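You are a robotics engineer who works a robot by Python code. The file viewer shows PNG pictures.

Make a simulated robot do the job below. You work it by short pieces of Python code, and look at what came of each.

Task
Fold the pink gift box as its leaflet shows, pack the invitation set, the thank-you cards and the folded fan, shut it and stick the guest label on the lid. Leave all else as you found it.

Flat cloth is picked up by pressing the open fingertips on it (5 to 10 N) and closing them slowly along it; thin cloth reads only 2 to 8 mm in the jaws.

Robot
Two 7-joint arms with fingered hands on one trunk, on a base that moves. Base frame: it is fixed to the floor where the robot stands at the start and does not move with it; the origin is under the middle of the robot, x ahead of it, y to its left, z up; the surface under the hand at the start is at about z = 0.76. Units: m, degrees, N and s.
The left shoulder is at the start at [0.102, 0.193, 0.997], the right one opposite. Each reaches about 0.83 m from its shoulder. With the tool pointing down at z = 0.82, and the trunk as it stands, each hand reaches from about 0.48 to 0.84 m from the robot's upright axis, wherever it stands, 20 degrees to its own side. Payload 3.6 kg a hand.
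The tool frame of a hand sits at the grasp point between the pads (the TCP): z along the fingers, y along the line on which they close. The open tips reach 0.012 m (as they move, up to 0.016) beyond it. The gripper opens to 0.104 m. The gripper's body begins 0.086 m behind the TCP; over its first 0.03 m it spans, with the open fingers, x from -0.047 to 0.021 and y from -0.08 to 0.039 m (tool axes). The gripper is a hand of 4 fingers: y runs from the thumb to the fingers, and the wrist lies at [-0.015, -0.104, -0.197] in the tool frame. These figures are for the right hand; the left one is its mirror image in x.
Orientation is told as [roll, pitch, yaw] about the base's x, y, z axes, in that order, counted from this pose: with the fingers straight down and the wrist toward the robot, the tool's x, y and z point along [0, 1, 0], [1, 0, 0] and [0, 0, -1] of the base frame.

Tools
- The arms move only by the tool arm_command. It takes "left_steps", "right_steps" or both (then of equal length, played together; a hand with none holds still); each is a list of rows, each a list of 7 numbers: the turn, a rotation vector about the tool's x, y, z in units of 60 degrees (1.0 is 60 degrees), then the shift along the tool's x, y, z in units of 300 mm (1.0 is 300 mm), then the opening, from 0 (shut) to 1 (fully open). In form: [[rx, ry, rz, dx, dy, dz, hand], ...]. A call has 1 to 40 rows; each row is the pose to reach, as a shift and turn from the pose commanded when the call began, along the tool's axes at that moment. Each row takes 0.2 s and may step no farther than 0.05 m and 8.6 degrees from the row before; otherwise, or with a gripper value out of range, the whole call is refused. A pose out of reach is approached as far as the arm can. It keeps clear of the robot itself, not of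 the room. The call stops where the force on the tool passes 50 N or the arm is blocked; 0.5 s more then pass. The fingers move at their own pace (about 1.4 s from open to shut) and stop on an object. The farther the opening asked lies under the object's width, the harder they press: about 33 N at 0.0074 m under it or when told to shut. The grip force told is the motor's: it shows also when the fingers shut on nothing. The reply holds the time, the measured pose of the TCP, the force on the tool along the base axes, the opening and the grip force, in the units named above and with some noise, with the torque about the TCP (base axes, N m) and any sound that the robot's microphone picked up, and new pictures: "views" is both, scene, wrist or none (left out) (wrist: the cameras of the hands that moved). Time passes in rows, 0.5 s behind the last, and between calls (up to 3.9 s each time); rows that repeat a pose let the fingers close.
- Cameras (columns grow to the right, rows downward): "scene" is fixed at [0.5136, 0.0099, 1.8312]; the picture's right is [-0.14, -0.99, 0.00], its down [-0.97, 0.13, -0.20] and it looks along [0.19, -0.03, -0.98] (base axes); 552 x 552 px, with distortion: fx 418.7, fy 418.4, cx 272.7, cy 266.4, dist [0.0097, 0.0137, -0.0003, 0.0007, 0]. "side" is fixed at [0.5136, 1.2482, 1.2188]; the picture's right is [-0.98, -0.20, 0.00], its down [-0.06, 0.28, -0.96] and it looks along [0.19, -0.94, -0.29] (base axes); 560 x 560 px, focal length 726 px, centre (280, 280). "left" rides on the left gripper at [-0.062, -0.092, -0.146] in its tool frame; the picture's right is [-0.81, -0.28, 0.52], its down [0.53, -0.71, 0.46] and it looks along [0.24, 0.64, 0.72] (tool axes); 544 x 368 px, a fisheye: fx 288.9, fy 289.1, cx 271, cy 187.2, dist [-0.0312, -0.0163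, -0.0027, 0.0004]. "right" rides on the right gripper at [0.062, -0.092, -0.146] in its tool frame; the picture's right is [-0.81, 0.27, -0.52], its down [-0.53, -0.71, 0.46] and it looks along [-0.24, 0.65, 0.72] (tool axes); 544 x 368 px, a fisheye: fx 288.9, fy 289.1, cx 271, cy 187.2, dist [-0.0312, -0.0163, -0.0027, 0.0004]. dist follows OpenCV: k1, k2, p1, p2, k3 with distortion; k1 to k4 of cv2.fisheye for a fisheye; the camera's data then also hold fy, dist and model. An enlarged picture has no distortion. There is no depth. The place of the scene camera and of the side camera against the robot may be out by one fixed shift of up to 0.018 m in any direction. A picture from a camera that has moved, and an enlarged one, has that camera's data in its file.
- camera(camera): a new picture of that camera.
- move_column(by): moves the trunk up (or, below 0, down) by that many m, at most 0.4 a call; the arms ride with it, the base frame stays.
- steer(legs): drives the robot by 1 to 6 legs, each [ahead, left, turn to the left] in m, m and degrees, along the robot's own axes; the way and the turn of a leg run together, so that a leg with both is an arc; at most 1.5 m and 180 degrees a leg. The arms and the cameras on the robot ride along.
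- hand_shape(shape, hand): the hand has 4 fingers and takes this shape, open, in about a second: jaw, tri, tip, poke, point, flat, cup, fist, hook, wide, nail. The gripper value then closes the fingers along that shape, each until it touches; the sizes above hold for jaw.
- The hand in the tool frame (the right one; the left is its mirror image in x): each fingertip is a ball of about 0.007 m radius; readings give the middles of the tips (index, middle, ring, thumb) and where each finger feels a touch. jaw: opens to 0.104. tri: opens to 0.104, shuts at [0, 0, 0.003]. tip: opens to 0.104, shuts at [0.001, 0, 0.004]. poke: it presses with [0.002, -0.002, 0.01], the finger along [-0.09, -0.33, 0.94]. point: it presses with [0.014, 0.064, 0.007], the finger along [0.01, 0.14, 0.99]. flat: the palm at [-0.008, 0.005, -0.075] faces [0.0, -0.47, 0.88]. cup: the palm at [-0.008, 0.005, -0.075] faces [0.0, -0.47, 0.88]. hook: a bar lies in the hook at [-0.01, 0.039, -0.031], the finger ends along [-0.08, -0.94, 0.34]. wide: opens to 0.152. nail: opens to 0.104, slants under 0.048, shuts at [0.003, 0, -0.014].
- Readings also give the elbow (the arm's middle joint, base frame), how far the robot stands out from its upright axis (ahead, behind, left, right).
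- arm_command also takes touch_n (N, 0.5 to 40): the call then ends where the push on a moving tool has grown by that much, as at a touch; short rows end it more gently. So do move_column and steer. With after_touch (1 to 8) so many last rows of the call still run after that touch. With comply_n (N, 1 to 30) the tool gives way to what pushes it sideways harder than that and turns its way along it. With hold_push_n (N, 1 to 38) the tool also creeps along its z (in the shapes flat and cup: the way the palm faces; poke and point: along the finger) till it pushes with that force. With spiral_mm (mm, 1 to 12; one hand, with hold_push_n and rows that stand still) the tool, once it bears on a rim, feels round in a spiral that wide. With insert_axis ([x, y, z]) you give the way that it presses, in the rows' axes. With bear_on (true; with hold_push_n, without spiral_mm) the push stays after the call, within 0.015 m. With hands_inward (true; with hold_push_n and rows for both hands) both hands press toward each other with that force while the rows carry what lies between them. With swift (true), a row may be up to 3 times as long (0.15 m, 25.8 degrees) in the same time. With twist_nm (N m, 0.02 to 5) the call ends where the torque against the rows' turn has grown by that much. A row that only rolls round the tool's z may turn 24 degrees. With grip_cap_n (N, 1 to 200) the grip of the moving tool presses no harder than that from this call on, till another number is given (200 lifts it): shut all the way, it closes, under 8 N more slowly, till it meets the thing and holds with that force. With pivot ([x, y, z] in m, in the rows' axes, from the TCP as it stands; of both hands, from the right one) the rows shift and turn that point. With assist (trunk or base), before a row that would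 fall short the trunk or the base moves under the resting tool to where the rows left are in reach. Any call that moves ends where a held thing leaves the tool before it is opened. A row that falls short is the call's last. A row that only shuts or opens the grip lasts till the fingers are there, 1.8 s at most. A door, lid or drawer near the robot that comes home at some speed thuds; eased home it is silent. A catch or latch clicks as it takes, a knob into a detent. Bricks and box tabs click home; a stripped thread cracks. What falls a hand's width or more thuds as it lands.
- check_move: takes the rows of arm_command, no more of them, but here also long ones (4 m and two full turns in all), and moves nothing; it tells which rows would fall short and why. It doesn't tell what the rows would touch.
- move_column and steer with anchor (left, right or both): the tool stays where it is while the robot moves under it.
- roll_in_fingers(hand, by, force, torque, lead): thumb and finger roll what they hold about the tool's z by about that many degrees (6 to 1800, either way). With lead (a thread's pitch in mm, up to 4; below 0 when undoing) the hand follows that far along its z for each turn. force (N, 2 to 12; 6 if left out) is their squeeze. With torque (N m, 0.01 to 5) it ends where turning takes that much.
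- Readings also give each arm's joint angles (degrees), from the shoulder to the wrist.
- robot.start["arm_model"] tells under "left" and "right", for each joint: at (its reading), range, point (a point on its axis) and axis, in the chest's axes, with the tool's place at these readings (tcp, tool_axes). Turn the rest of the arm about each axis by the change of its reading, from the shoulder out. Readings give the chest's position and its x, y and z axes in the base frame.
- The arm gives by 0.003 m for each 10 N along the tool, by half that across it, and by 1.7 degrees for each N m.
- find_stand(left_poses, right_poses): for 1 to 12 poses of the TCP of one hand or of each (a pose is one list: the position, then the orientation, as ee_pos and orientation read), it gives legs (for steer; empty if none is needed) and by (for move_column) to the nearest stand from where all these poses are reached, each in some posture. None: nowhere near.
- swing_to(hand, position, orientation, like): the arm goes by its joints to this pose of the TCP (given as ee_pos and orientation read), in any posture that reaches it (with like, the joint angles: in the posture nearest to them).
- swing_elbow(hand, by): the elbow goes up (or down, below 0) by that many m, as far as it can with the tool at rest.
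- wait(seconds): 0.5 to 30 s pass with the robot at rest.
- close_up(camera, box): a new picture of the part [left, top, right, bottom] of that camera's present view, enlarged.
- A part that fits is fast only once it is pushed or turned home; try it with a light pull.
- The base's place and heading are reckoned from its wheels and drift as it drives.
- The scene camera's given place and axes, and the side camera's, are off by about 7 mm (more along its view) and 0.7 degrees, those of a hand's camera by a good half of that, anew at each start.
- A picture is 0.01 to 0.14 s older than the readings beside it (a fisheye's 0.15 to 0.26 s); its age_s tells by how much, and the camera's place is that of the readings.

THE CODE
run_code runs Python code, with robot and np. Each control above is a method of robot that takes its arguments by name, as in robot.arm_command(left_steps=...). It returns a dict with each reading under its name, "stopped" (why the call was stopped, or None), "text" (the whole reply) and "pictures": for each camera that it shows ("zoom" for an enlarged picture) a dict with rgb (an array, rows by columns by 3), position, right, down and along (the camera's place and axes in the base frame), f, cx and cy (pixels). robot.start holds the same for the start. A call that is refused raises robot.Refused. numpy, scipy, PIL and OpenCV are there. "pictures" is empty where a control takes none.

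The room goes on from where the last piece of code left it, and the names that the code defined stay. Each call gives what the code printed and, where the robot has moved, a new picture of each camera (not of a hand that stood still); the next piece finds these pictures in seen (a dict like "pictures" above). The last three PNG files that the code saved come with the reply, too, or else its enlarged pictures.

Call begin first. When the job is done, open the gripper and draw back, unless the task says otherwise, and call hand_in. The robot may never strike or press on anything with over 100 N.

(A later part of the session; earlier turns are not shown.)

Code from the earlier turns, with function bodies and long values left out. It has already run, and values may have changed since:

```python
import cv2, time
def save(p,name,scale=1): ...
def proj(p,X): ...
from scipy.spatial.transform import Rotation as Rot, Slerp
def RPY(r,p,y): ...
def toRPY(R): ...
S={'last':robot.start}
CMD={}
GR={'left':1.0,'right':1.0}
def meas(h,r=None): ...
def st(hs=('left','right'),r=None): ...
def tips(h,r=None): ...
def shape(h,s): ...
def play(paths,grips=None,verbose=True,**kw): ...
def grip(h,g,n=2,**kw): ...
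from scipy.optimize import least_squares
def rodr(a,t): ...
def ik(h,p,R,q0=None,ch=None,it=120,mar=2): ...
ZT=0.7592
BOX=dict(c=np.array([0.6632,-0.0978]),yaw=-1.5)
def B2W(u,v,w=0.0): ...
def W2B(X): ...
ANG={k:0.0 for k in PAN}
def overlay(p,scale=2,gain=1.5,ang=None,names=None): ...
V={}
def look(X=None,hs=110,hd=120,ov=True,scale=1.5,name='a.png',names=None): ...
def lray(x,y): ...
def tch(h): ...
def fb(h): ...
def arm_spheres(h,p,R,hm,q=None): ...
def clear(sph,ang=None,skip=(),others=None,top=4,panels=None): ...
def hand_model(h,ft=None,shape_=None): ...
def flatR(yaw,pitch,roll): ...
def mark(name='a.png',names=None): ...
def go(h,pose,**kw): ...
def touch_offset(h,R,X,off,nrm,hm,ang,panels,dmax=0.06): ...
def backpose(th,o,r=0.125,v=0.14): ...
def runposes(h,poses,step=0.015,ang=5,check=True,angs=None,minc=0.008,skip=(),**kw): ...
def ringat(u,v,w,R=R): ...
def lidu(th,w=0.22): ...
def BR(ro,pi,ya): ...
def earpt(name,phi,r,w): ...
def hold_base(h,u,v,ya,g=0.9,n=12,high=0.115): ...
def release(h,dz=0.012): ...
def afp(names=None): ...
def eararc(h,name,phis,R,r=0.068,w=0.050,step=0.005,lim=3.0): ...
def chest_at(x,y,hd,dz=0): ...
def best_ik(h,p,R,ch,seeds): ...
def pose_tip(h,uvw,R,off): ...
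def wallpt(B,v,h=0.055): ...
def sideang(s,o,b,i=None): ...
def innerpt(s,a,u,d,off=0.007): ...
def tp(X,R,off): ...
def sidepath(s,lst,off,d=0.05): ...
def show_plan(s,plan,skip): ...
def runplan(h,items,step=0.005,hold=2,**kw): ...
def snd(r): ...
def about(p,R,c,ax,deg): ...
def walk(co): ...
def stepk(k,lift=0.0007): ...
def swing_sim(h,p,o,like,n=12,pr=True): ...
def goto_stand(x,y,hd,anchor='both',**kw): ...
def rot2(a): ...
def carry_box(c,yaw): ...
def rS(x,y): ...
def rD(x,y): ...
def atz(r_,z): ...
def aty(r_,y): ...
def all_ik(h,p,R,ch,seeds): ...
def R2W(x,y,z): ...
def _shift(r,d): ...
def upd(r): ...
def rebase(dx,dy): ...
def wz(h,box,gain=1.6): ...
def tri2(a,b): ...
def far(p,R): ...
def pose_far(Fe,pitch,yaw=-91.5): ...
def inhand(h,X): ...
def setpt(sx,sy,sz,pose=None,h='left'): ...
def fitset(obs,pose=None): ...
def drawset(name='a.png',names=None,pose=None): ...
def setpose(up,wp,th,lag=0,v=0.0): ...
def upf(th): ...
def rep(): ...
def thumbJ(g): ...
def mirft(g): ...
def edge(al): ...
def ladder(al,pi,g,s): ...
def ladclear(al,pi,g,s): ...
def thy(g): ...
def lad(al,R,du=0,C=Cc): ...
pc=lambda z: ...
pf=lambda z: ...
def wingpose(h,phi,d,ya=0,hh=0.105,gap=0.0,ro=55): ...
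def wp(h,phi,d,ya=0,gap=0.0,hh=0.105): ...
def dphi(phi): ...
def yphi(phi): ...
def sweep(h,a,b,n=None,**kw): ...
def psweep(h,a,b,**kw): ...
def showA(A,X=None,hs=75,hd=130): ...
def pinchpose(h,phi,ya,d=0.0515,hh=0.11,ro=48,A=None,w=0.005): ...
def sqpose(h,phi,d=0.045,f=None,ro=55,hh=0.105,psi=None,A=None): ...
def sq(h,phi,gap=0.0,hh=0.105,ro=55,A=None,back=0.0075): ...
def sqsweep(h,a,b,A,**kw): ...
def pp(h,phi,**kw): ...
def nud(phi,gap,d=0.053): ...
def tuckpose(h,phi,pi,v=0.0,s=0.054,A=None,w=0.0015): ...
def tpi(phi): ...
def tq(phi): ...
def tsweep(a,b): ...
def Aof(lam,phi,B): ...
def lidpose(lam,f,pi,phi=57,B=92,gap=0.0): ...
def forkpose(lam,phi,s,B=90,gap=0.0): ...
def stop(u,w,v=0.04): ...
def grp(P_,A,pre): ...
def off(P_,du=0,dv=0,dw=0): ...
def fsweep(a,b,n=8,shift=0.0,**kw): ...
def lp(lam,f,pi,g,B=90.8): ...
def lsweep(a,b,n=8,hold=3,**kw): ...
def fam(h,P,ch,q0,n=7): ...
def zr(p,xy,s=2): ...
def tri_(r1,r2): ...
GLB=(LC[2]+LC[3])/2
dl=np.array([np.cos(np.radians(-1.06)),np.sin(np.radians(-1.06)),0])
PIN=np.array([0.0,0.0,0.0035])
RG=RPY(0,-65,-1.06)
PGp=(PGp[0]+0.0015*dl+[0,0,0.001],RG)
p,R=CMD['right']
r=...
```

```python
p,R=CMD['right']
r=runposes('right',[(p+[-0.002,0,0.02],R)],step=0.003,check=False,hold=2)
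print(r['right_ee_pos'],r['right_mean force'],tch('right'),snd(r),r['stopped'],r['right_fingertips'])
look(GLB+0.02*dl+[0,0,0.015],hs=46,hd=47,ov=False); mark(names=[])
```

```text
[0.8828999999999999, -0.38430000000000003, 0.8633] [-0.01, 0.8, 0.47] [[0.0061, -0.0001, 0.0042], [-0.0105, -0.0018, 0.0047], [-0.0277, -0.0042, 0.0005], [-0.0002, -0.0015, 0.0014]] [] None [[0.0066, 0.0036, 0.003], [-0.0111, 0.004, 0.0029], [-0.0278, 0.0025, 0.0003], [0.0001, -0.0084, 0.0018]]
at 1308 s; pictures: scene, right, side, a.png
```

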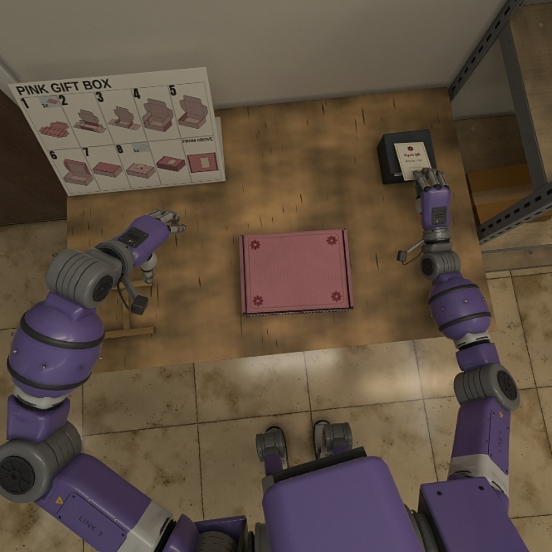

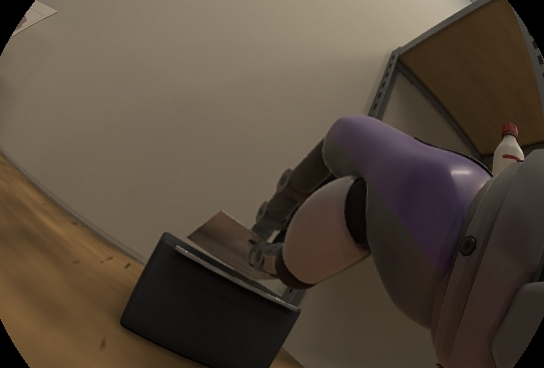

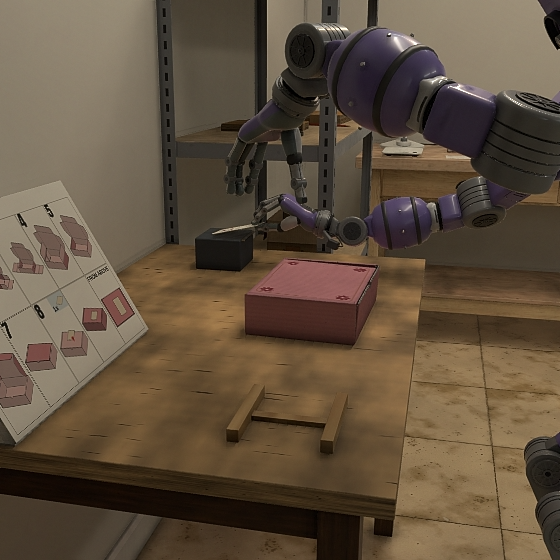

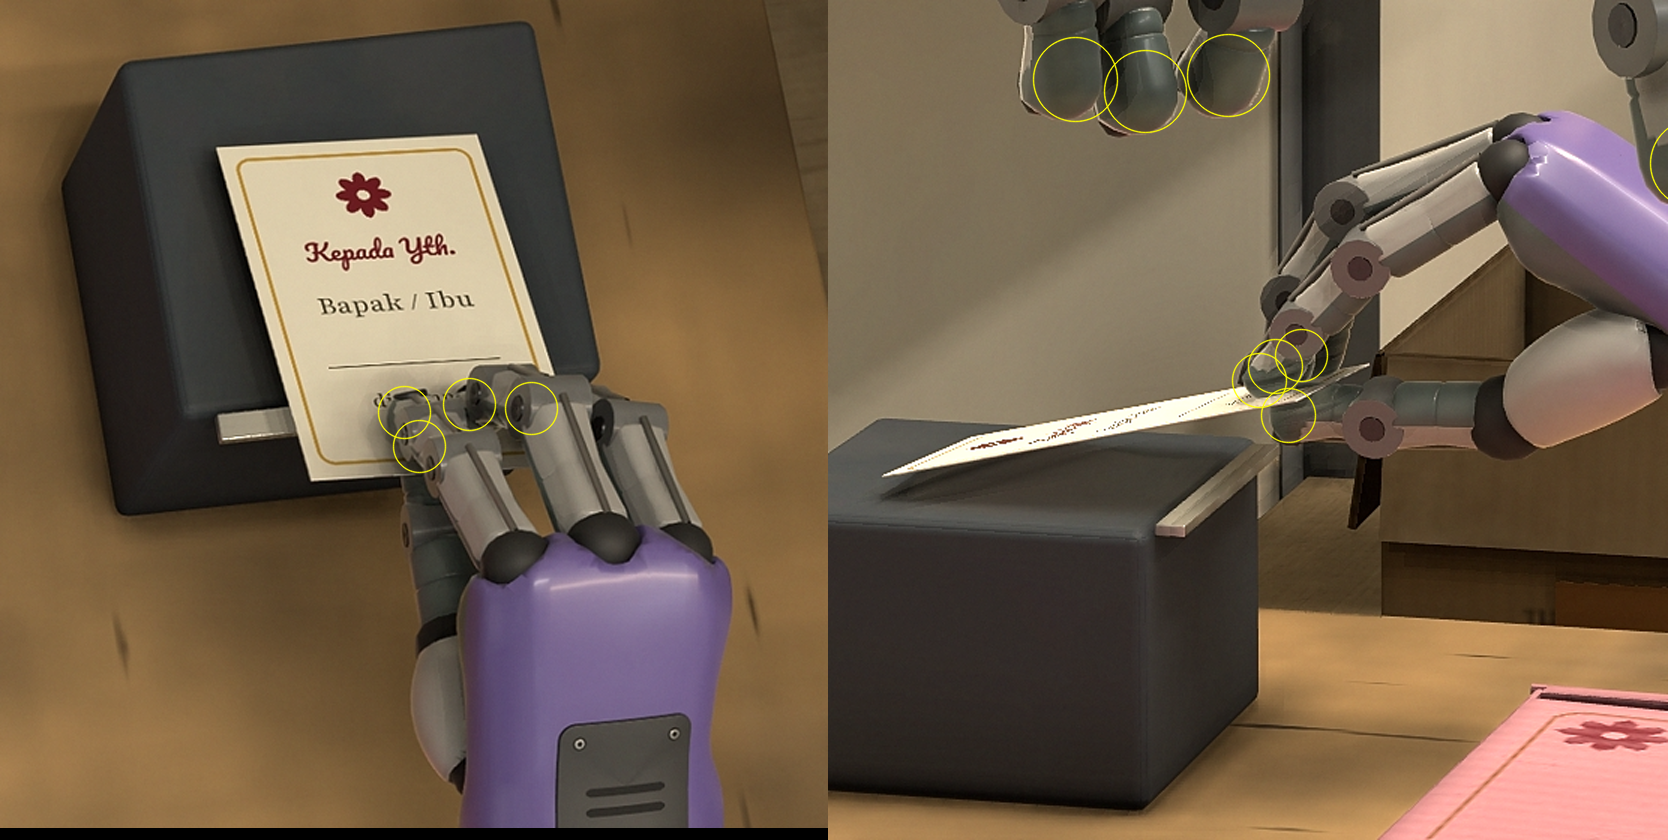

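```python
p,R=CMD['right']
r=runposes('right',[(p+[-0.0,0,0.035],R)],step=0.003,check=False,hold=3)
print(r['right_ee_pos'],r['right_mean force'],tch('right'),snd(r),r['stopped'],r['right_fingertips'],r['right_grip_width'])
look(GLB+0.04*dl+[0,0,0.035],hs=46,hd=47,ov=False); mark(names=[])
```

```text
[0.8826999999999999, -0.3857, 0.8993] [0.28, -0.13, 0.35] [[0.0076, -0.0005, 0.0034], [-0.011, -0.0018, 0.003], [-0.0266, -0.0025, -0.0001], [0.0003, -0.0007, 0.0021]] [] None [[0.0059, 0.005, 0.0035], [-0.0111, 0.004, 0.0029], [-0.0268, 0.0021, -0.0003], [0.0, -0.0068, 0.0021]] 0.0004
at 1311 s; pictures: scene, right, side, a.png
```

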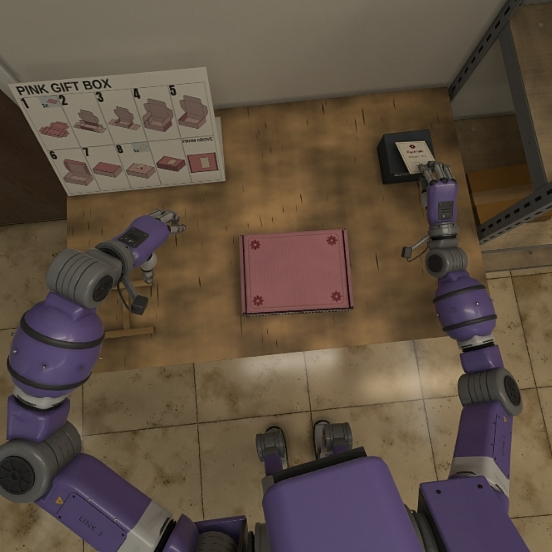

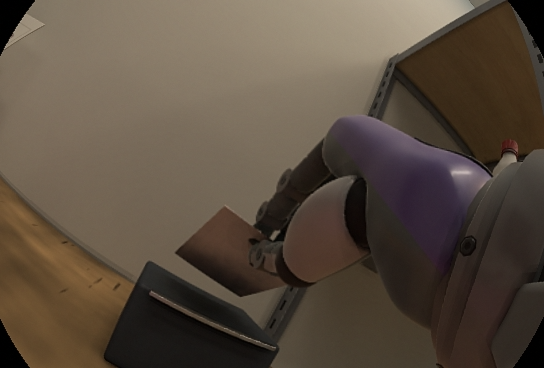

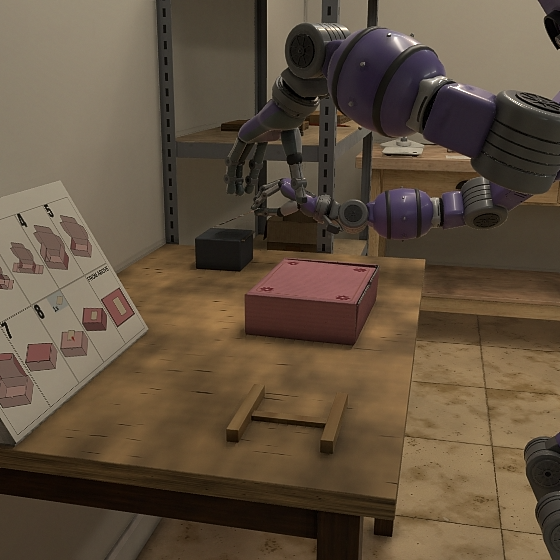

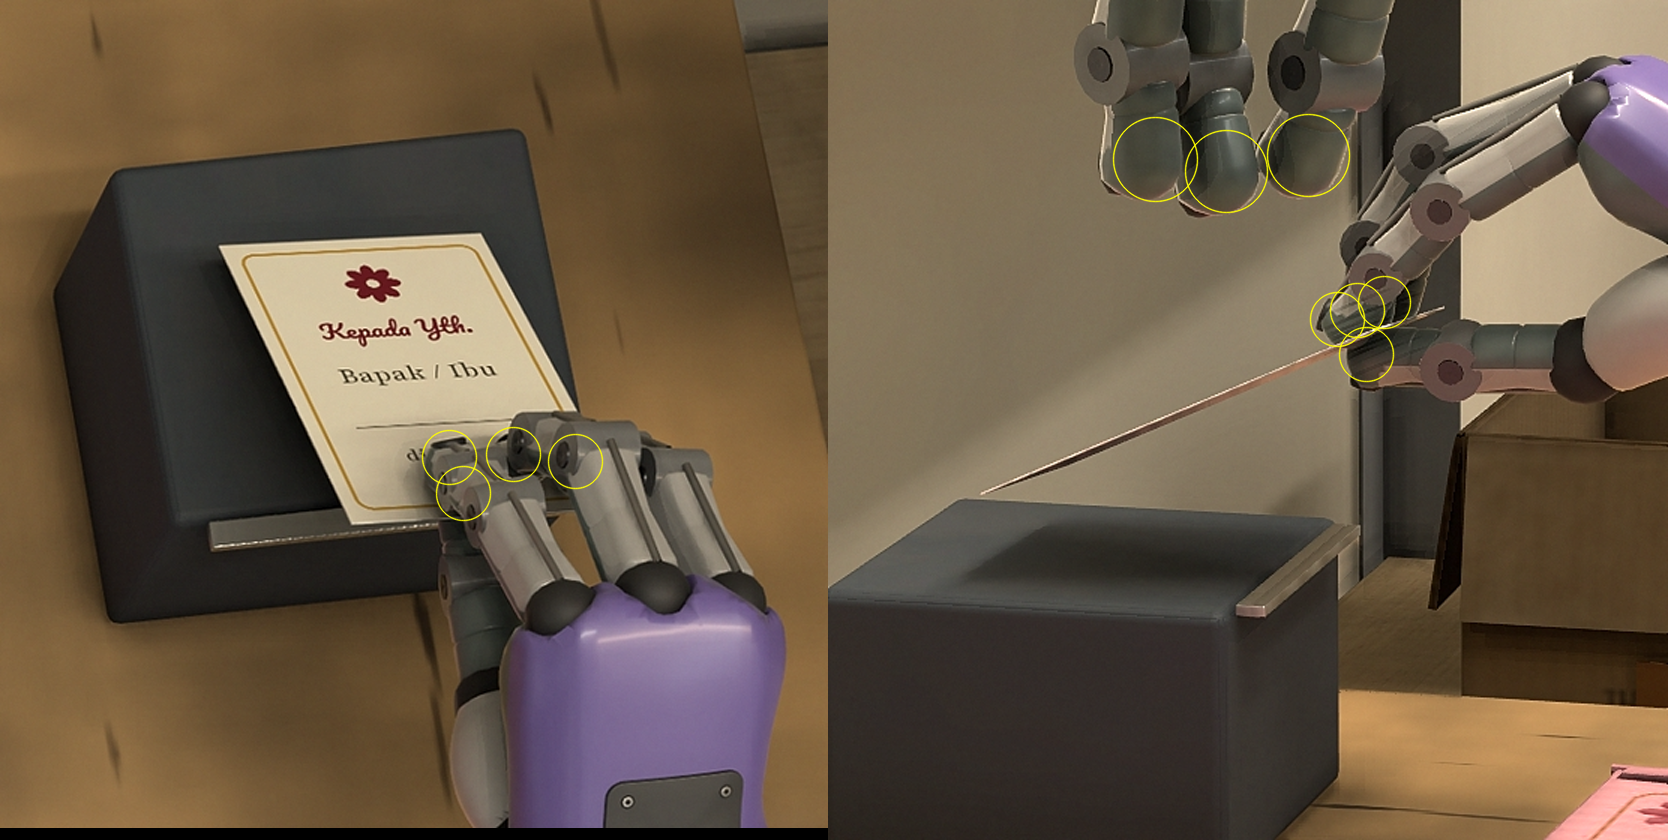

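```python
LL,LW=0.114,0.076
LCN={'fl':(LL/2,LW/2),'fr':(LL/2,-LW/2),'nl':(-LL/2,LW/2),'nr':(-LL/2,-LW/2)}
def lpt(L,k): a,b=LCN[k] if isinstance(k,str) else k; return L[0]+L[1]@np.array([a,b,0])
def fitlabel(obs,L0,pin=None,flat=None):
    rays=[lray(*o[1]) for o in obs]
    def mk(x): return (L0[0]+x[:3],Rot.from_rotvec(x[3:]).as_matrix()@L0[1])
    def f(x):
        L=mk(x); out=[]
        for o,(O,d) in zip(obs,rays):
            d=d/np.linalg.norm(d); X=lpt(L,o[0])-O; out+=list((X-d*(X@d))*1000)
        if pin is not None: out.append(0.5*1000*(pin-L[0])@L[1][:,2])
        if flat is not None: out+=[3000*(L[0][2]-flat),300*L[1][0,2],300*L[1][1,2]]
        return np.r_[out,x*np.r_[1,1,1,.1,.1,.1]]
    s=least_squares(f,np.zeros(6),x_scale=[.001]*3+[.02]*3); L=mk(s.x)
    print('res',np.linalg.norm(f(s.x)[:3*len(obs)].reshape(-1,3),axis=1).round(2),'euler zyx',Rot.from_matrix(L[1]).as_euler('ZYX',degrees=True).round(1),'c',L[0].round(4))
    return L
def totool(L,h='right'): p,R=meas(h); return (R.T@(L[0]-p),R.T@L[1])
def fromtool(T,pose=None): p,R=pose or meas('right'); return (p+R@T[0],R@T[1])
p,R=meas('right'); L0=(p+R@np.array([0,0,0.047]),Rot.from_euler('ZYX',[0,26,5],degrees=True).as_matrix())
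L=fitlabel([('fl',(219,245)),('fr',(481,233)),('nl',(351,524)),('fl',(980,494)),('nr',(1444,308))],L0,pin=p+R@np.array([0,-0.001,0.003]))
LT=totool(L); print(LT[0].round(4),LT[1].round(3), 'pinch in label', (L[1].T@(p+R@np.array([0,-0.001,0.003])-L[0])).round(4))
def hand_for(Lw,T=None):
    T=T or LT; R=Lw[1]@T[1].T; return (Lw[0]-R@T[0],R)
def labpose(tilt,h,u=0.057,v=-0.020):
    Rl=Rot.from_euler('ZY',[BOX['yaw'],tilt],degrees=True).as_matrix(); return (B2W(u,v,0.0748+h)-Rl@np.array([LL/2,0,0]),Rl)
for tl in (26,22,18,16):
    P=hand_for(labpose(tl,0)); q,e=ik('right',P[0],P[1],[50,25,-65,110,105,65,-90])
    print(tl,W2B(P[0]).round(4),np.round(toRPY(P[1]),1),q.round(0),clear(arm_spheres('right',P[0],P[1],hand_model('right'),q),None,(),None,4))
```

```text
res [0.19 0.13 0.17 0.18 0.24] euler zyx [ 1.  24.3  6.4] c [ 0.9227 -0.3866  0.8783]
[-0.0005 -0.0021  0.0452] [[ 0.026  0.995 -0.094]
 [ 0.013  0.093  0.996]
 [ 1.    -0.027 -0.011]] pinch in label [-0.0422  0.0017  0.0015]
26 [-0.0337 -0.0181  0.1218] [-12.  -62.7   7.8] [  51.   24.  -62.  115.  113.   68. -104.] [(0.0311, 'thumb1', 'lid'), (0.0318, 'thumb0', 'F'), (0.0324, 'thumb0', 'tuck'), (0.0787, 'cam', 'table')]
22 [-0.0368 -0.0181  0.1154] [-14.1 -66.6   9.6] [ 51.  25. -64. 112. 105.  68. -98.] [(0.0212, 'thumb0', 'F'), (0.0219, 'thumb0', 'lid'), (0.0219, 'thumb0', 'tuck'), (0.0604, 'cam', 'table')]
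18 [-0.0394 -0.0181  0.1088] [-16.9 -70.5  12.3] [ 50.  24. -65. 108.  99.  69. -92.] [(0.0105, 'thumb0', 'F'), (0.0114, 'thumb0', 'lid'), (0.0114, 'thumb0', 'tuck'), (0.0419, 'cam', 'table')]
16 [-0.0405 -0.0181  0.1054] [-18.7 -72.4  14. ] [ 50.  24. -66. 106.  95.  69. -89.] [(0.0051, 'thumb0', 'F'), (0.0062, 'thumb0', 'lid'), (0.0062, 'thumb0', 'tuck'), (0.0327, 'cam', 'table')]
at 1311 s; pictures: none, as the robot has not moved
```

```python
p,R=CMD['right']
PH=hand_for(labpose(24,0.03))
way=[(p+[-0.02,0,0.025],R),(np.array([0.76,-0.33,0.925]),R),(np.array([0.68,-0.18,0.925]),PH[1]),PH]
r=runposes('right',way,step=0.015,ang=3,hold=2)
st(('right',)); 
runposes('right',[PH],check=False,hold=2)
look(B2W(0.0,-0.01,0.10),hs=62,hd=75,ov=False); 
def drawlab(Ls,name='a.png',tipsh=()):
    sc=V['scale']; ims=[]
    for c in ('scene','side'):
        im=overlay(V[c],sc,names=[])
        for L_,col in Ls:
            for k in LCN:
                u,v=(proj(V[c],lpt(L_,k))+.5)*sc-.5; cv2.drawMarker(im,(int(round(u)),int(round(v))),col,cv2.MARKER_TILTED_CROSS,9,1,cv2.LINE_AA)
        for h in tipsh:
            for X in tips(h):
                u,v=(proj(V[c],X)+.5)*sc-.5; cv2.circle(im,(int(round(u)),int(round(v))),int(round(0.007*V[c]['f']*sc/((X-V[c]['position'])@V[c]['along']))),(255,255,0),1,cv2.LINE_AA)
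        ims.append(im)
    H=max(i.shape[0] for i in ims); save(np.hstack([cv2.copyMakeBorder(i,0,H-i.shape[0],0,0,0) for i in ims]),name)
drawlab([(fromtool(LT),(0,0,255)),(labpose(0,0),(0,255,0))])
```

```text
right min clearance (0.0527, 'cam', 'oR', 15, 31)
right p [ 0.6542 -0.0745  0.9054] o [-13.5, -64.8, 9.1] F [0.1, -0.1, -0.2] M [0.01, 0.01, -0.01] w 0.0004 gf 9.1 q [41.5, 17.2, -49.8, 117.7, 108.3, 56.3, -111.7]
   >> right_touch: [[0.0062, -0.0008, 0.0044], [-0.0099, -0.0017, 0.0027], [-0.0274, -0.0042, -0.0005], [0.0004, -0.0014, 0.0022]]
   >> right joints allow a turn about the tool's z of: [80.0, -60.0]
at 1318 s; pictures: scene, right, side, a.png
```

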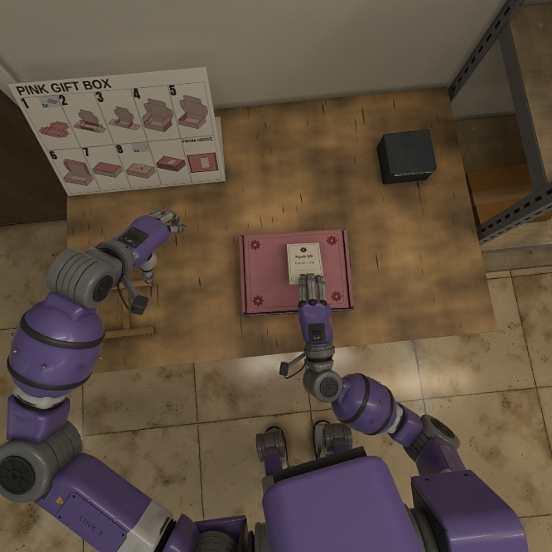

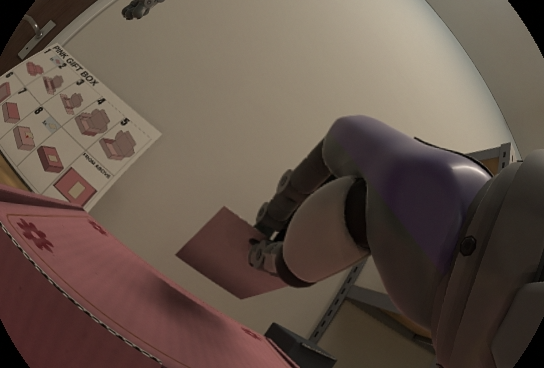

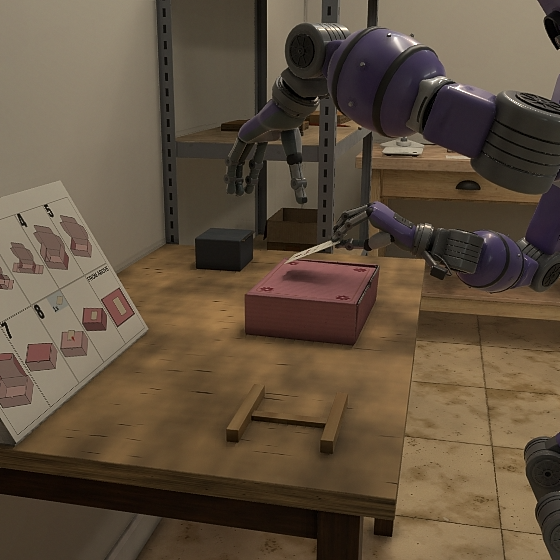

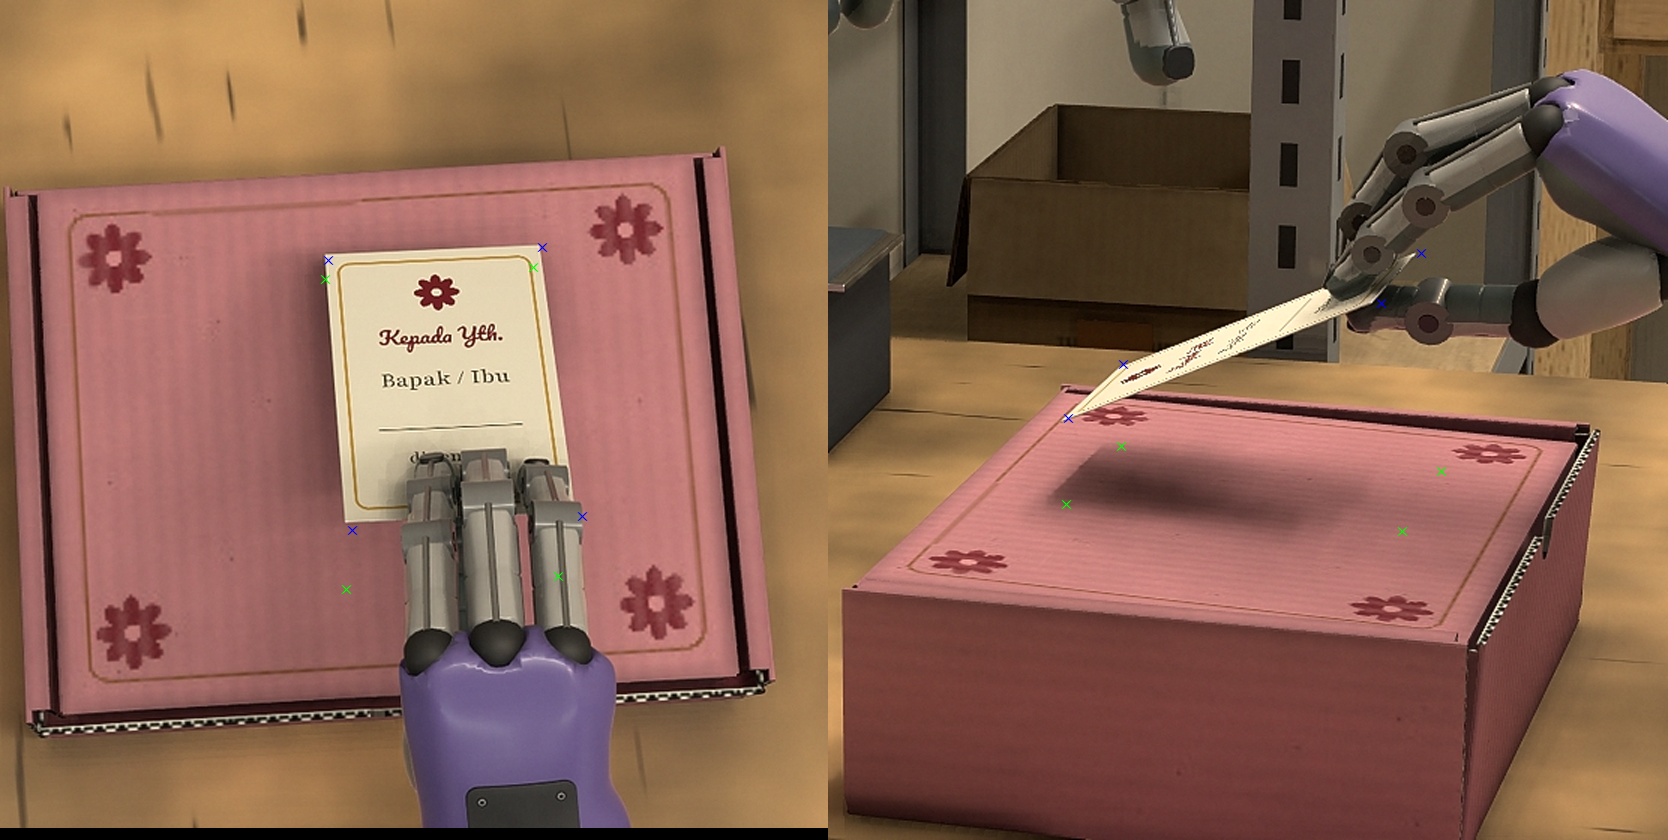

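```python
FL=[]
for s_,d_ in [((114,257),(968,561)),((625,229),(1113,415)),((657,603),(1489,453)),((133,632),(1391,607))]:
    X,e=tri_(lray(*s_),lray(*d_)); FL.append(X); print(W2B(X).round(4),round(e,4))
FL=np.array(FL); print('centre',W2B(FL.mean(0)).round(4),'yaw',np.degrees(np.arctan2(*((FL[0]+FL[1]-FL[2]-FL[3])[[1,0]]))),np.degrees(np.arctan2(*((FL[0]+FL[3]-FL[2]-FL[1])[[1,0]])))-90)
for s_ in [(5,187),(726,147),(776,683),(25,723)]: print(W2B(atz(lray(*s_),ZT+0.076)).round(4))
p,R=meas('right')
L=fitlabel([('fl',(324,255)),('fr',(540,245)),('nl',(345,523)),('fl',(1068,418)),('fr',(1122,364)),('nr',(1416,253))],fromtool(LT))
LT=totool(L); print(LT[0].round(4), 'pinch in label', (L[1].T@(p+R@np.array([0,-0.001,0.003])-L[0])).round(4))
print({k:W2B(lpt(L,k)).round(4) for k in LCN})
```

```text
[0.0693 0.0943 0.0763] 0.0003
[ 0.0687 -0.0927  0.0763] 0.0
[-0.0683 -0.0927  0.0728] 0.0003
[-0.0676  0.0946  0.0732] 0.0002
centre [0.0005 0.0009 0.0746] yaw -4.0265942903161145 -4.158157909596227
[0.0985 0.1329 0.076 ]
[ 0.0976 -0.1324  0.076 ]
[-0.0997 -0.1317  0.076 ]
[-0.098   0.1343  0.076 ]
res [0.58 0.45 0.57 1.55 0.27 0.71] euler zyx [-4.6 24.6 -0. ] c [ 0.6953 -0.0784  0.8875]
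[ 0.0009 -0.0011  0.046 ] pinch in label [-0.0431 -0.0003  0.0002]
{'fl': array([0.058 , 0.0185, 0.1046]), 'fr': array([ 0.0571, -0.0575,  0.1046]), 'nl': array([-0.0456,  0.0198,  0.1521]), 'nr': array([-0.0465, -0.0562,  0.1521])}
at 1318 s; pictures: none, as the robot has not moved
```

```python
BOX['c']=B2W(0.0002,0.0008,0)[:2].copy(); BOX['yaw']=-4.07; ANG.update(Aof(91.4,90,90.8))
def wl(u): return 0.0746+0.0248*u
def labpose(tilt,h,u=0.057,v=-0.020):
    Rl=Rot.from_euler('ZY',[BOX['yaw'],tilt],degrees=True).as_matrix(); return (B2W(u,v,wl(u)+0.0005+h)-Rl@np.array([LL/2,0,0]),Rl)
shape('left','poke'); print(S['last']['left_fingertips'],S['last']['left_grip_width'],GR)
PK=np.array(S['last']['left_fingertips'][0])
PRl=hand_for(labpose(20,0)); qR,e=ik('right',PRl[0],PRl[1]); oth=arm_spheres('right',PRl[0],PRl[1],hand_model('right'),qR)
for pi,ya in [(-10,-50),(-20,-50),(-20,-70),(-30,-70),(-20,-90)]:
    P=tp(B2W(0.046,-0.02,0.088),BR(0,pi,ya),PK); q,e=ik('left',P[0],P[1])
    print(pi,ya,q.round(0),round(e,4),clear(arm_spheres('left',P[0],P[1],hand_model('left'),q),None,(('index','lid'),),oth,4))
```

```text
[[-0.0023, 0.0072, 0.0053], [0.0106, -0.0031, -0.0442], [0.025, -0.0067, -0.0523], [-0.0112, -0.0001, -0.0394]] 0.0 {'left': 1.0, 'right': 0.0}
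-10 -50 [105.  27. -81.  83.  74. -42.   1.] 0.0 [(0.0358, 'thumb1', 'other'), (0.0367, 'thumb1', 'lid'), (0.0433, 'index2', 'B'), (0.078, 'index2', 'base')]
-20 -50 [100.  31. -80.  88.  70. -31.   1.] 0.0001 [(0.0311, 'thumb1', 'lid'), (0.0337, 'thumb1', 'other'), (0.0433, 'index2', 'B'), (0.078, 'index2', 'base')]
-20 -70 [ 97.  25. -69.  70. 105. -47. -50.] 0.0 [(0.0309, 'thumb1', 'lid'), (0.0433, 'index2', 'B'), (0.049, 'thumb1', 'other'), (0.0771, 'thumb0', 'wL')]
-30 -70 [ 90.  26. -63.  70. 114. -44. -62.] 0.0002 [(0.023, 'thumb0', 'lid'), (0.0433, 'index2', 'B'), (0.0496, 'thumb1', 'other'), (0.0669, 'thumb0', 'wL')]
-20 -90 [102.  11. -65.  39. 118. -72. -81.] 0.0 [(0.0306, 'thumb1', 'lid'), (0.0432, 'ring1', 'B'), (0.0606, 'thumb2', 'other'), (0.0717, 'thumb0', 'wL')]
at 1320 s; pictures: scene, left, side
```

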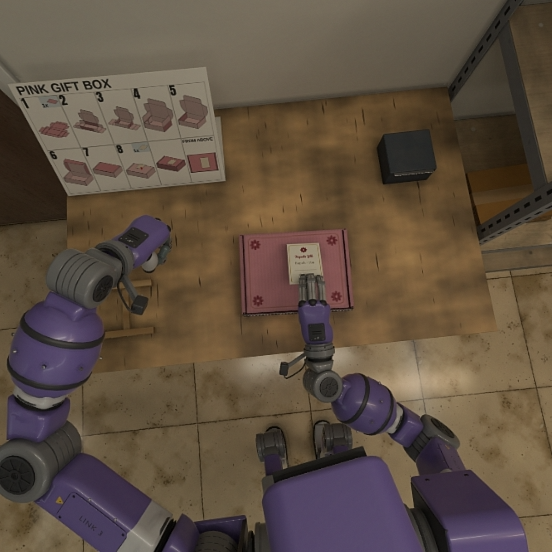

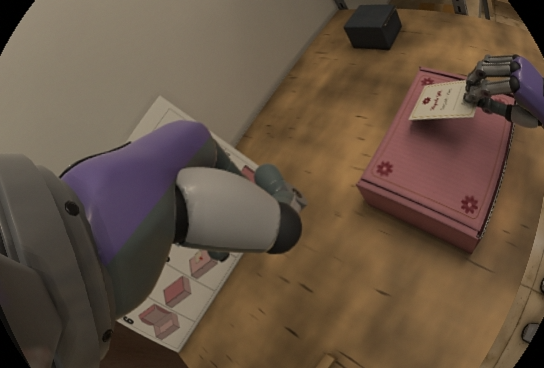

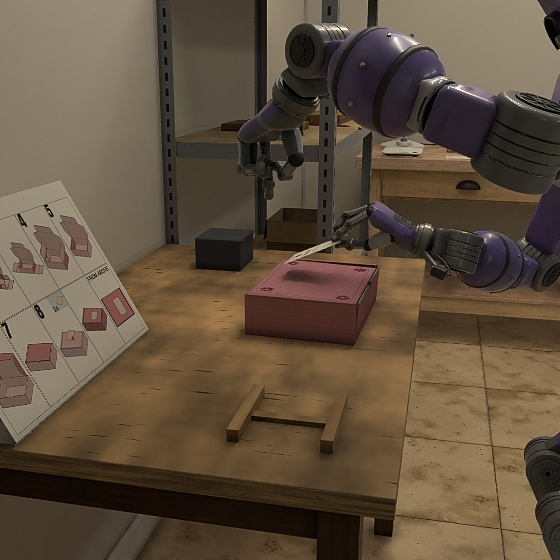

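```python
PH=hand_for(labpose(21,0.004))
r=runposes('right',[PH],step=0.004,ang=2,hold=2)
runposes('right',[PH],check=False,hold=2)
print(meas('right')[0]-PH[0], fb('right'), tch('right'))
look(B2W(0.0,-0.02,0.09),hs=46,hd=55,ov=False); drawlab([(fromtool(LT),(0,0,255)),(labpose(0,0),(0,255,0))])
```

```text
right min clearance (0.0225, 'thumb0', 'F', 7, 8)
[ 0.0006 -0.0007 -0.0003] [0.1 0.1 0.2] [[0.0063, -0.001, 0.0029], [-0.0102, -0.0023, 0.0034], [-0.0271, -0.0039, -0.0009], [-0.0002, -0.0019, 0.0018]]
at 1323 s; pictures: scene, right, side, a.png
```

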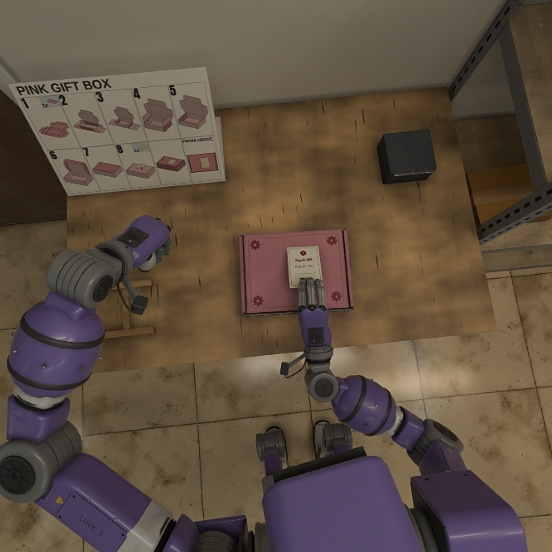

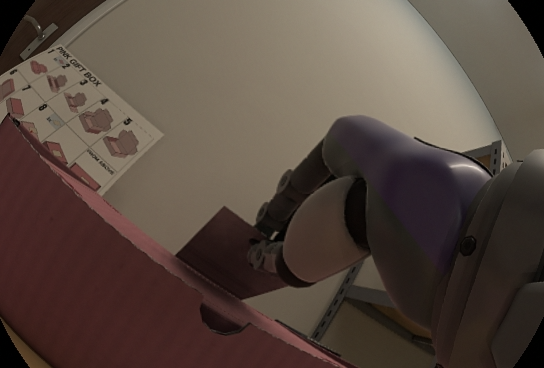

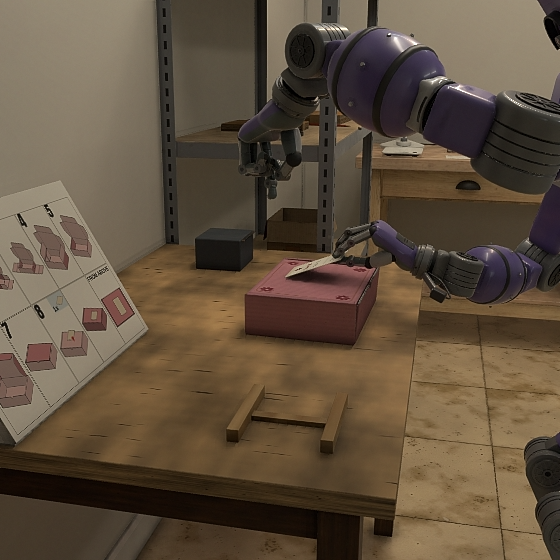

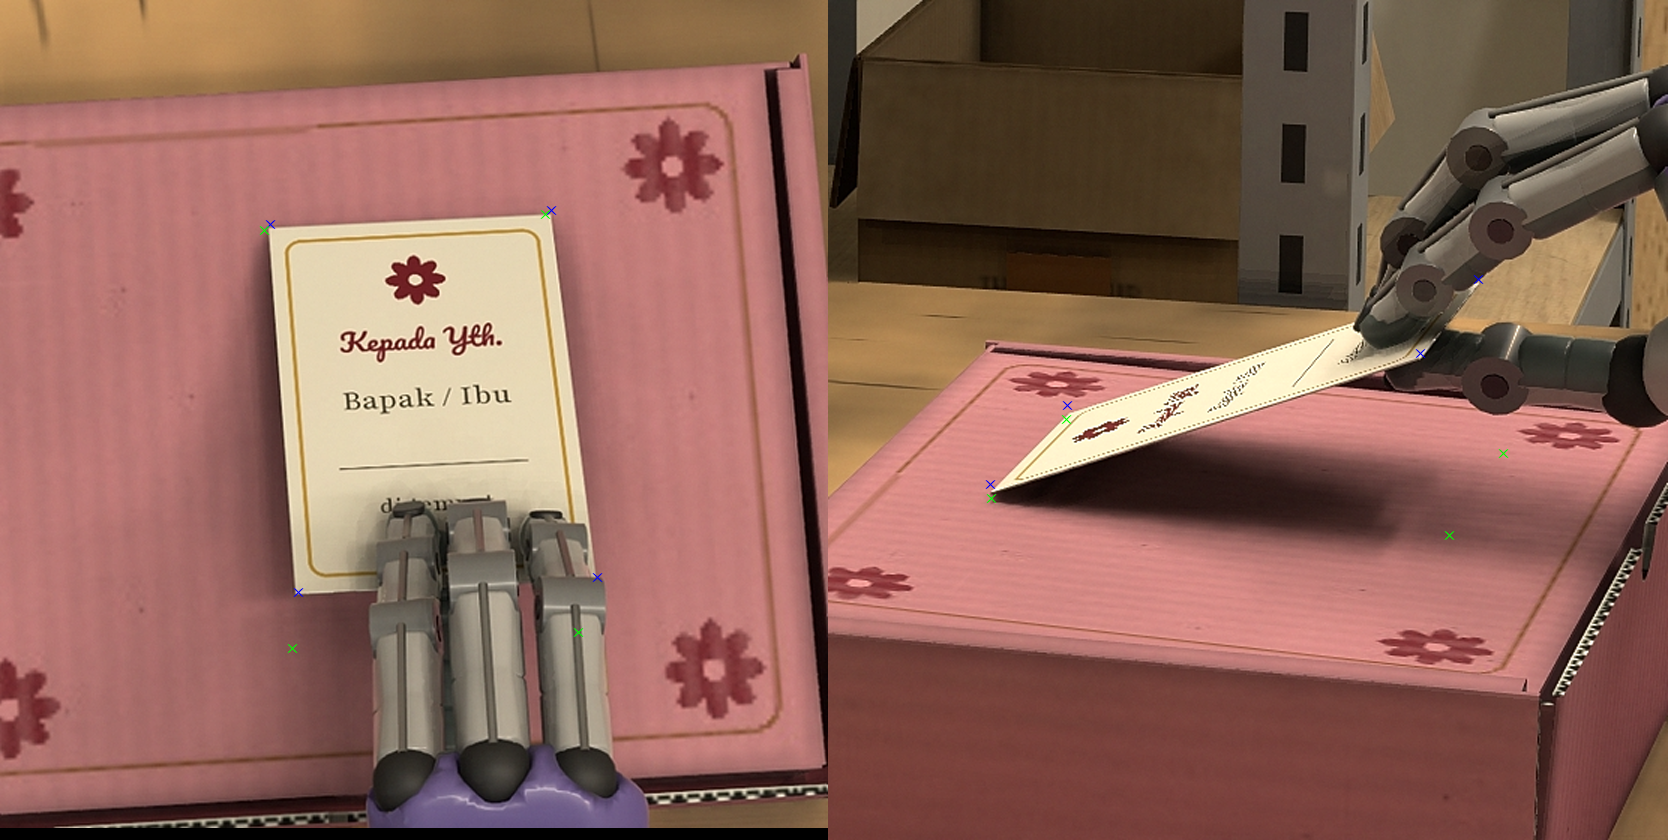

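```python
L=fitlabel([('fl',(268,227)),('fr',(551,214)),('nl',(295,593)),('fl',(992,493)),('fr',(1068,414)),('nl',(1420,355))],fromtool(LT))
print({k:W2B(lpt(L,k)).round(4) for k in LCN})
LT=totool(L); PINT=np.array([0,-0.001,0.003]); p,R=meas('right'); pil=L[1].T@(p+R@PINT-L[0]); print(pil)
Rh0=hand_for(labpose(21,0))[1]; evb=B2W(0,1,0)-B2W(0,0,0)
def pinch_pose(tilt,dp,h=0.0,du=0.0,dv=0.0):
    Lw=labpose(tilt,h,0.057+du,-0.020+dv); X=Lw[0]+Lw[1]@pil; Rh=rodr(evb,np.radians(dp))@Rh0; return tp(X,Rh,PINT)
for tl,dp in [(21,0),(17,2),(13,4),(12,5)]:
    P=pinch_pose(tl,dp); q,e=ik('right',*P); print(tl,dp,W2B(P[0]).round(4),np.round(toRPY(P[1]),1),clear(arm_spheres('right',P[0],P[1],hand_model('right'),q),None,(),None,3))
r=runposes('right',[pinch_pose(21,0),pinch_pose(19,1),pinch_pose(17,2)],step=0.002,ang=1,hold=3,check=False)
print(meas('right')[0]-pinch_pose(17,2)[0], fb('right'), tch('right'),snd(r))
look(B2W(0.0,-0.02,0.09),hs=46,hd=55,ov=False); drawlab([(labpose(17,0),(0,0,255)),(labpose(0,0),(0,255,0))])
```

```text
res [0.35 0.37 0.3  0.24 0.29 0.25] euler zyx [-4.6 22.1 -0.2] c [ 0.6937 -0.0794  0.8583]
{'fl': array([0.0571, 0.0169, 0.0776]), 'fr': array([ 0.0565, -0.0591,  0.0778]), 'nl': array([-0.0485,  0.0178,  0.1205]), 'nr': array([-0.0491, -0.0582,  0.1207])}
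[-0.0433 -0.0006  0.0009]
21 0 [-0.0388 -0.0205  0.1153] [-16.1 -68.9  12.3] [(0.0185, 'thumb0', 'F'), (0.0225, 'thumb0', 'lid'), (0.0225, 'thumb0', 'tuck')]
17 2 [-0.041  -0.0205  0.1088] [-14.7 -67.   11. ] [(0.0135, 'thumb0', 'F'), (0.018, 'thumb0', 'lid'), (0.018, 'thumb0', 'tuck')]
13 4 [-0.0428 -0.0205  0.1021] [-13.5 -65.    9.9] [(0.0086, 'thumb0', 'F'), (0.0131, 'thumb1', 'lid'), (0.0137, 'thumb0', 'tuck')]
12 5 [-0.0432 -0.0205  0.1005] [-12.9 -64.1   9.4] [(0.0079, 'thumb0', 'F'), (0.0118, 'thumb1', 'lid'), (0.0131, 'thumb0', 'tuck')]
[0.0004 0.0004 0.    ] [ 0.2  0.  -0.2] [[0.0062, 0.0002, 0.0051], [-0.0094, -0.0029, 0.004], [-0.0271, -0.0037, 0.0002], [-0.0003, -0.0024, 0.0024]] []
at 1325 s; pictures: scene, right, side, a.png
```

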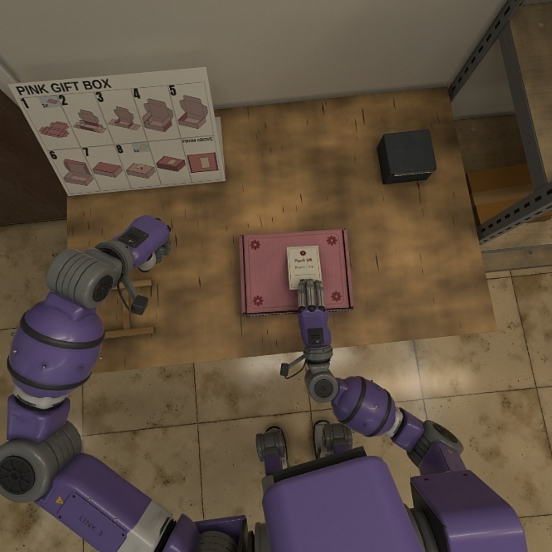

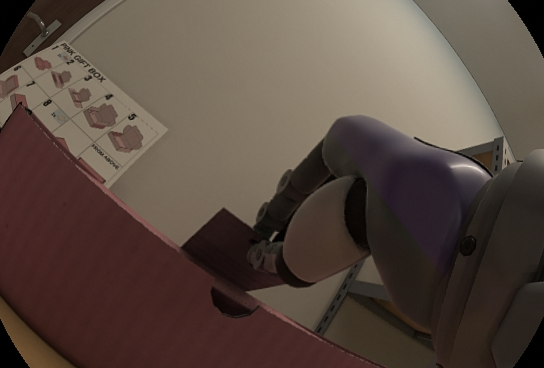

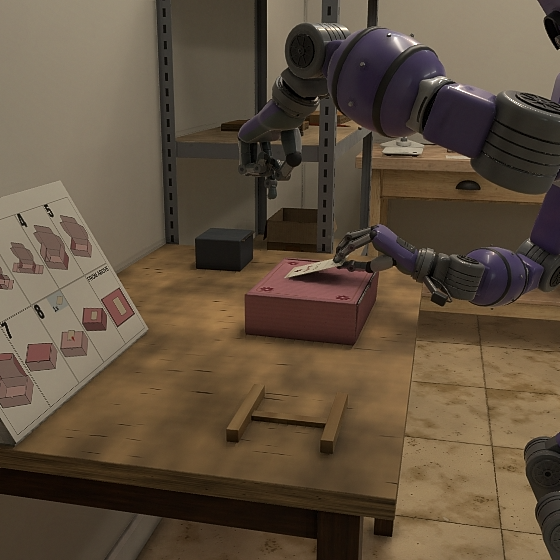

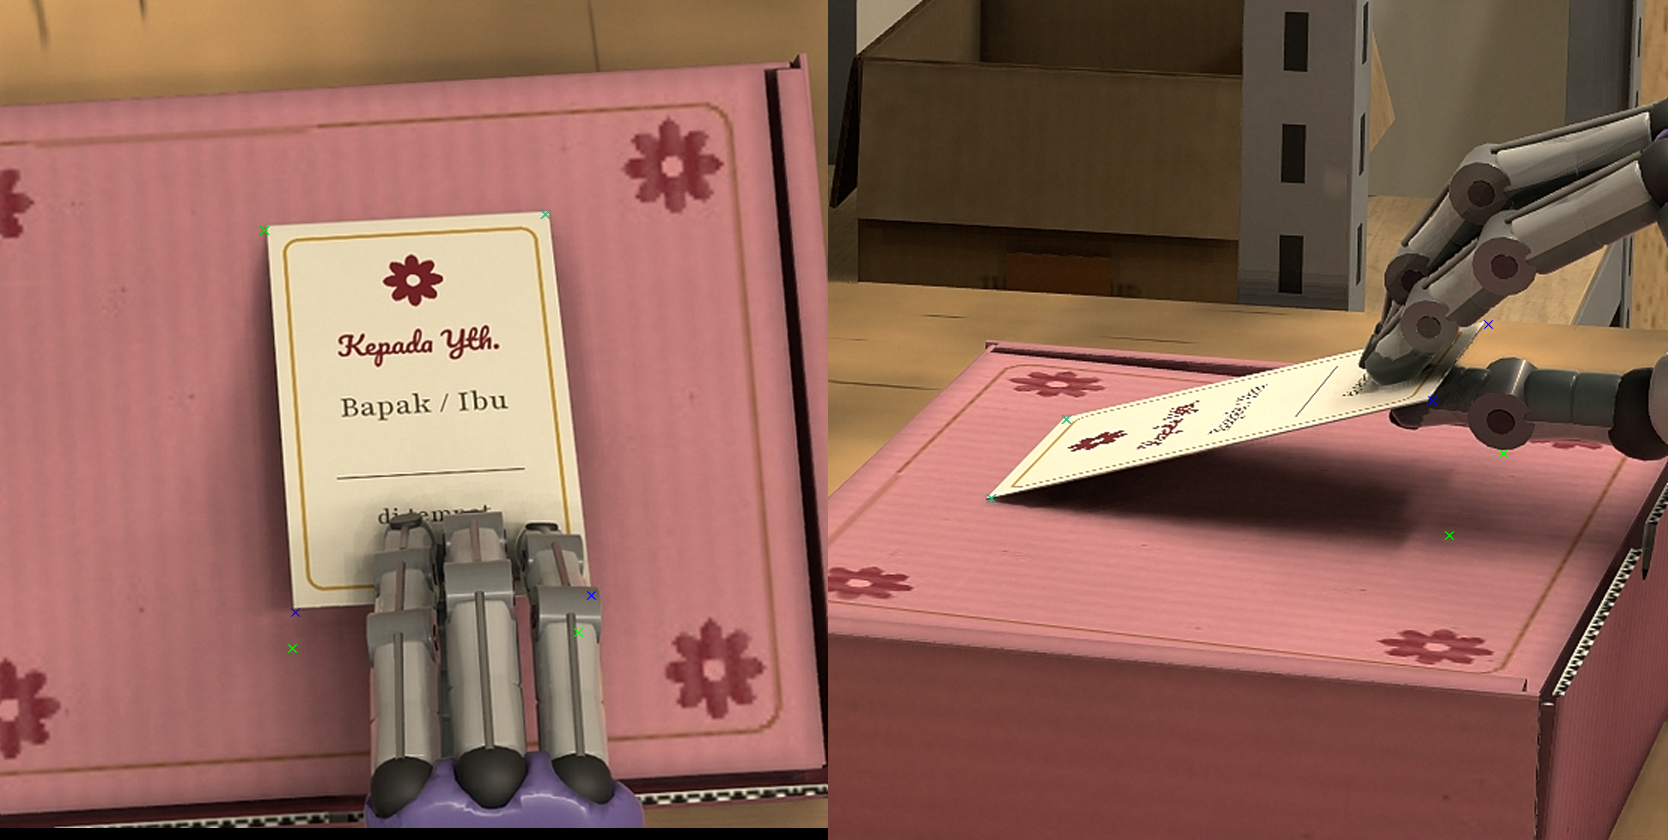

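```python
r=runposes('right',[pinch_pose(14.5,3.5,du=-0.0005),pinch_pose(12,5,du=-0.001,dv=-0.0004)],step=0.002,ang=1,hold=3,check=False)
print(meas('right')[0]-pinch_pose(12,5)[0], fb('right'), tch('right'),snd(r))
look(B2W(0.0,-0.02,0.09),hs=46,hd=55,ov=False); drawlab([(labpose(12,0),(0,0,255)),(labpose(0,0),(0,255,0))])
```

```text
[ 0.0011 -0.0002 -0.0013] [ 0.4 -0.  -0. ] [[0.0062, 0.0, 0.0054], [-0.0103, -0.0025, 0.0055], [-0.0272, -0.0037, 0.0025], [-0.0006, -0.0016, 0.0008]] []
at 1327 s; pictures: scene, right, side, a.png
```

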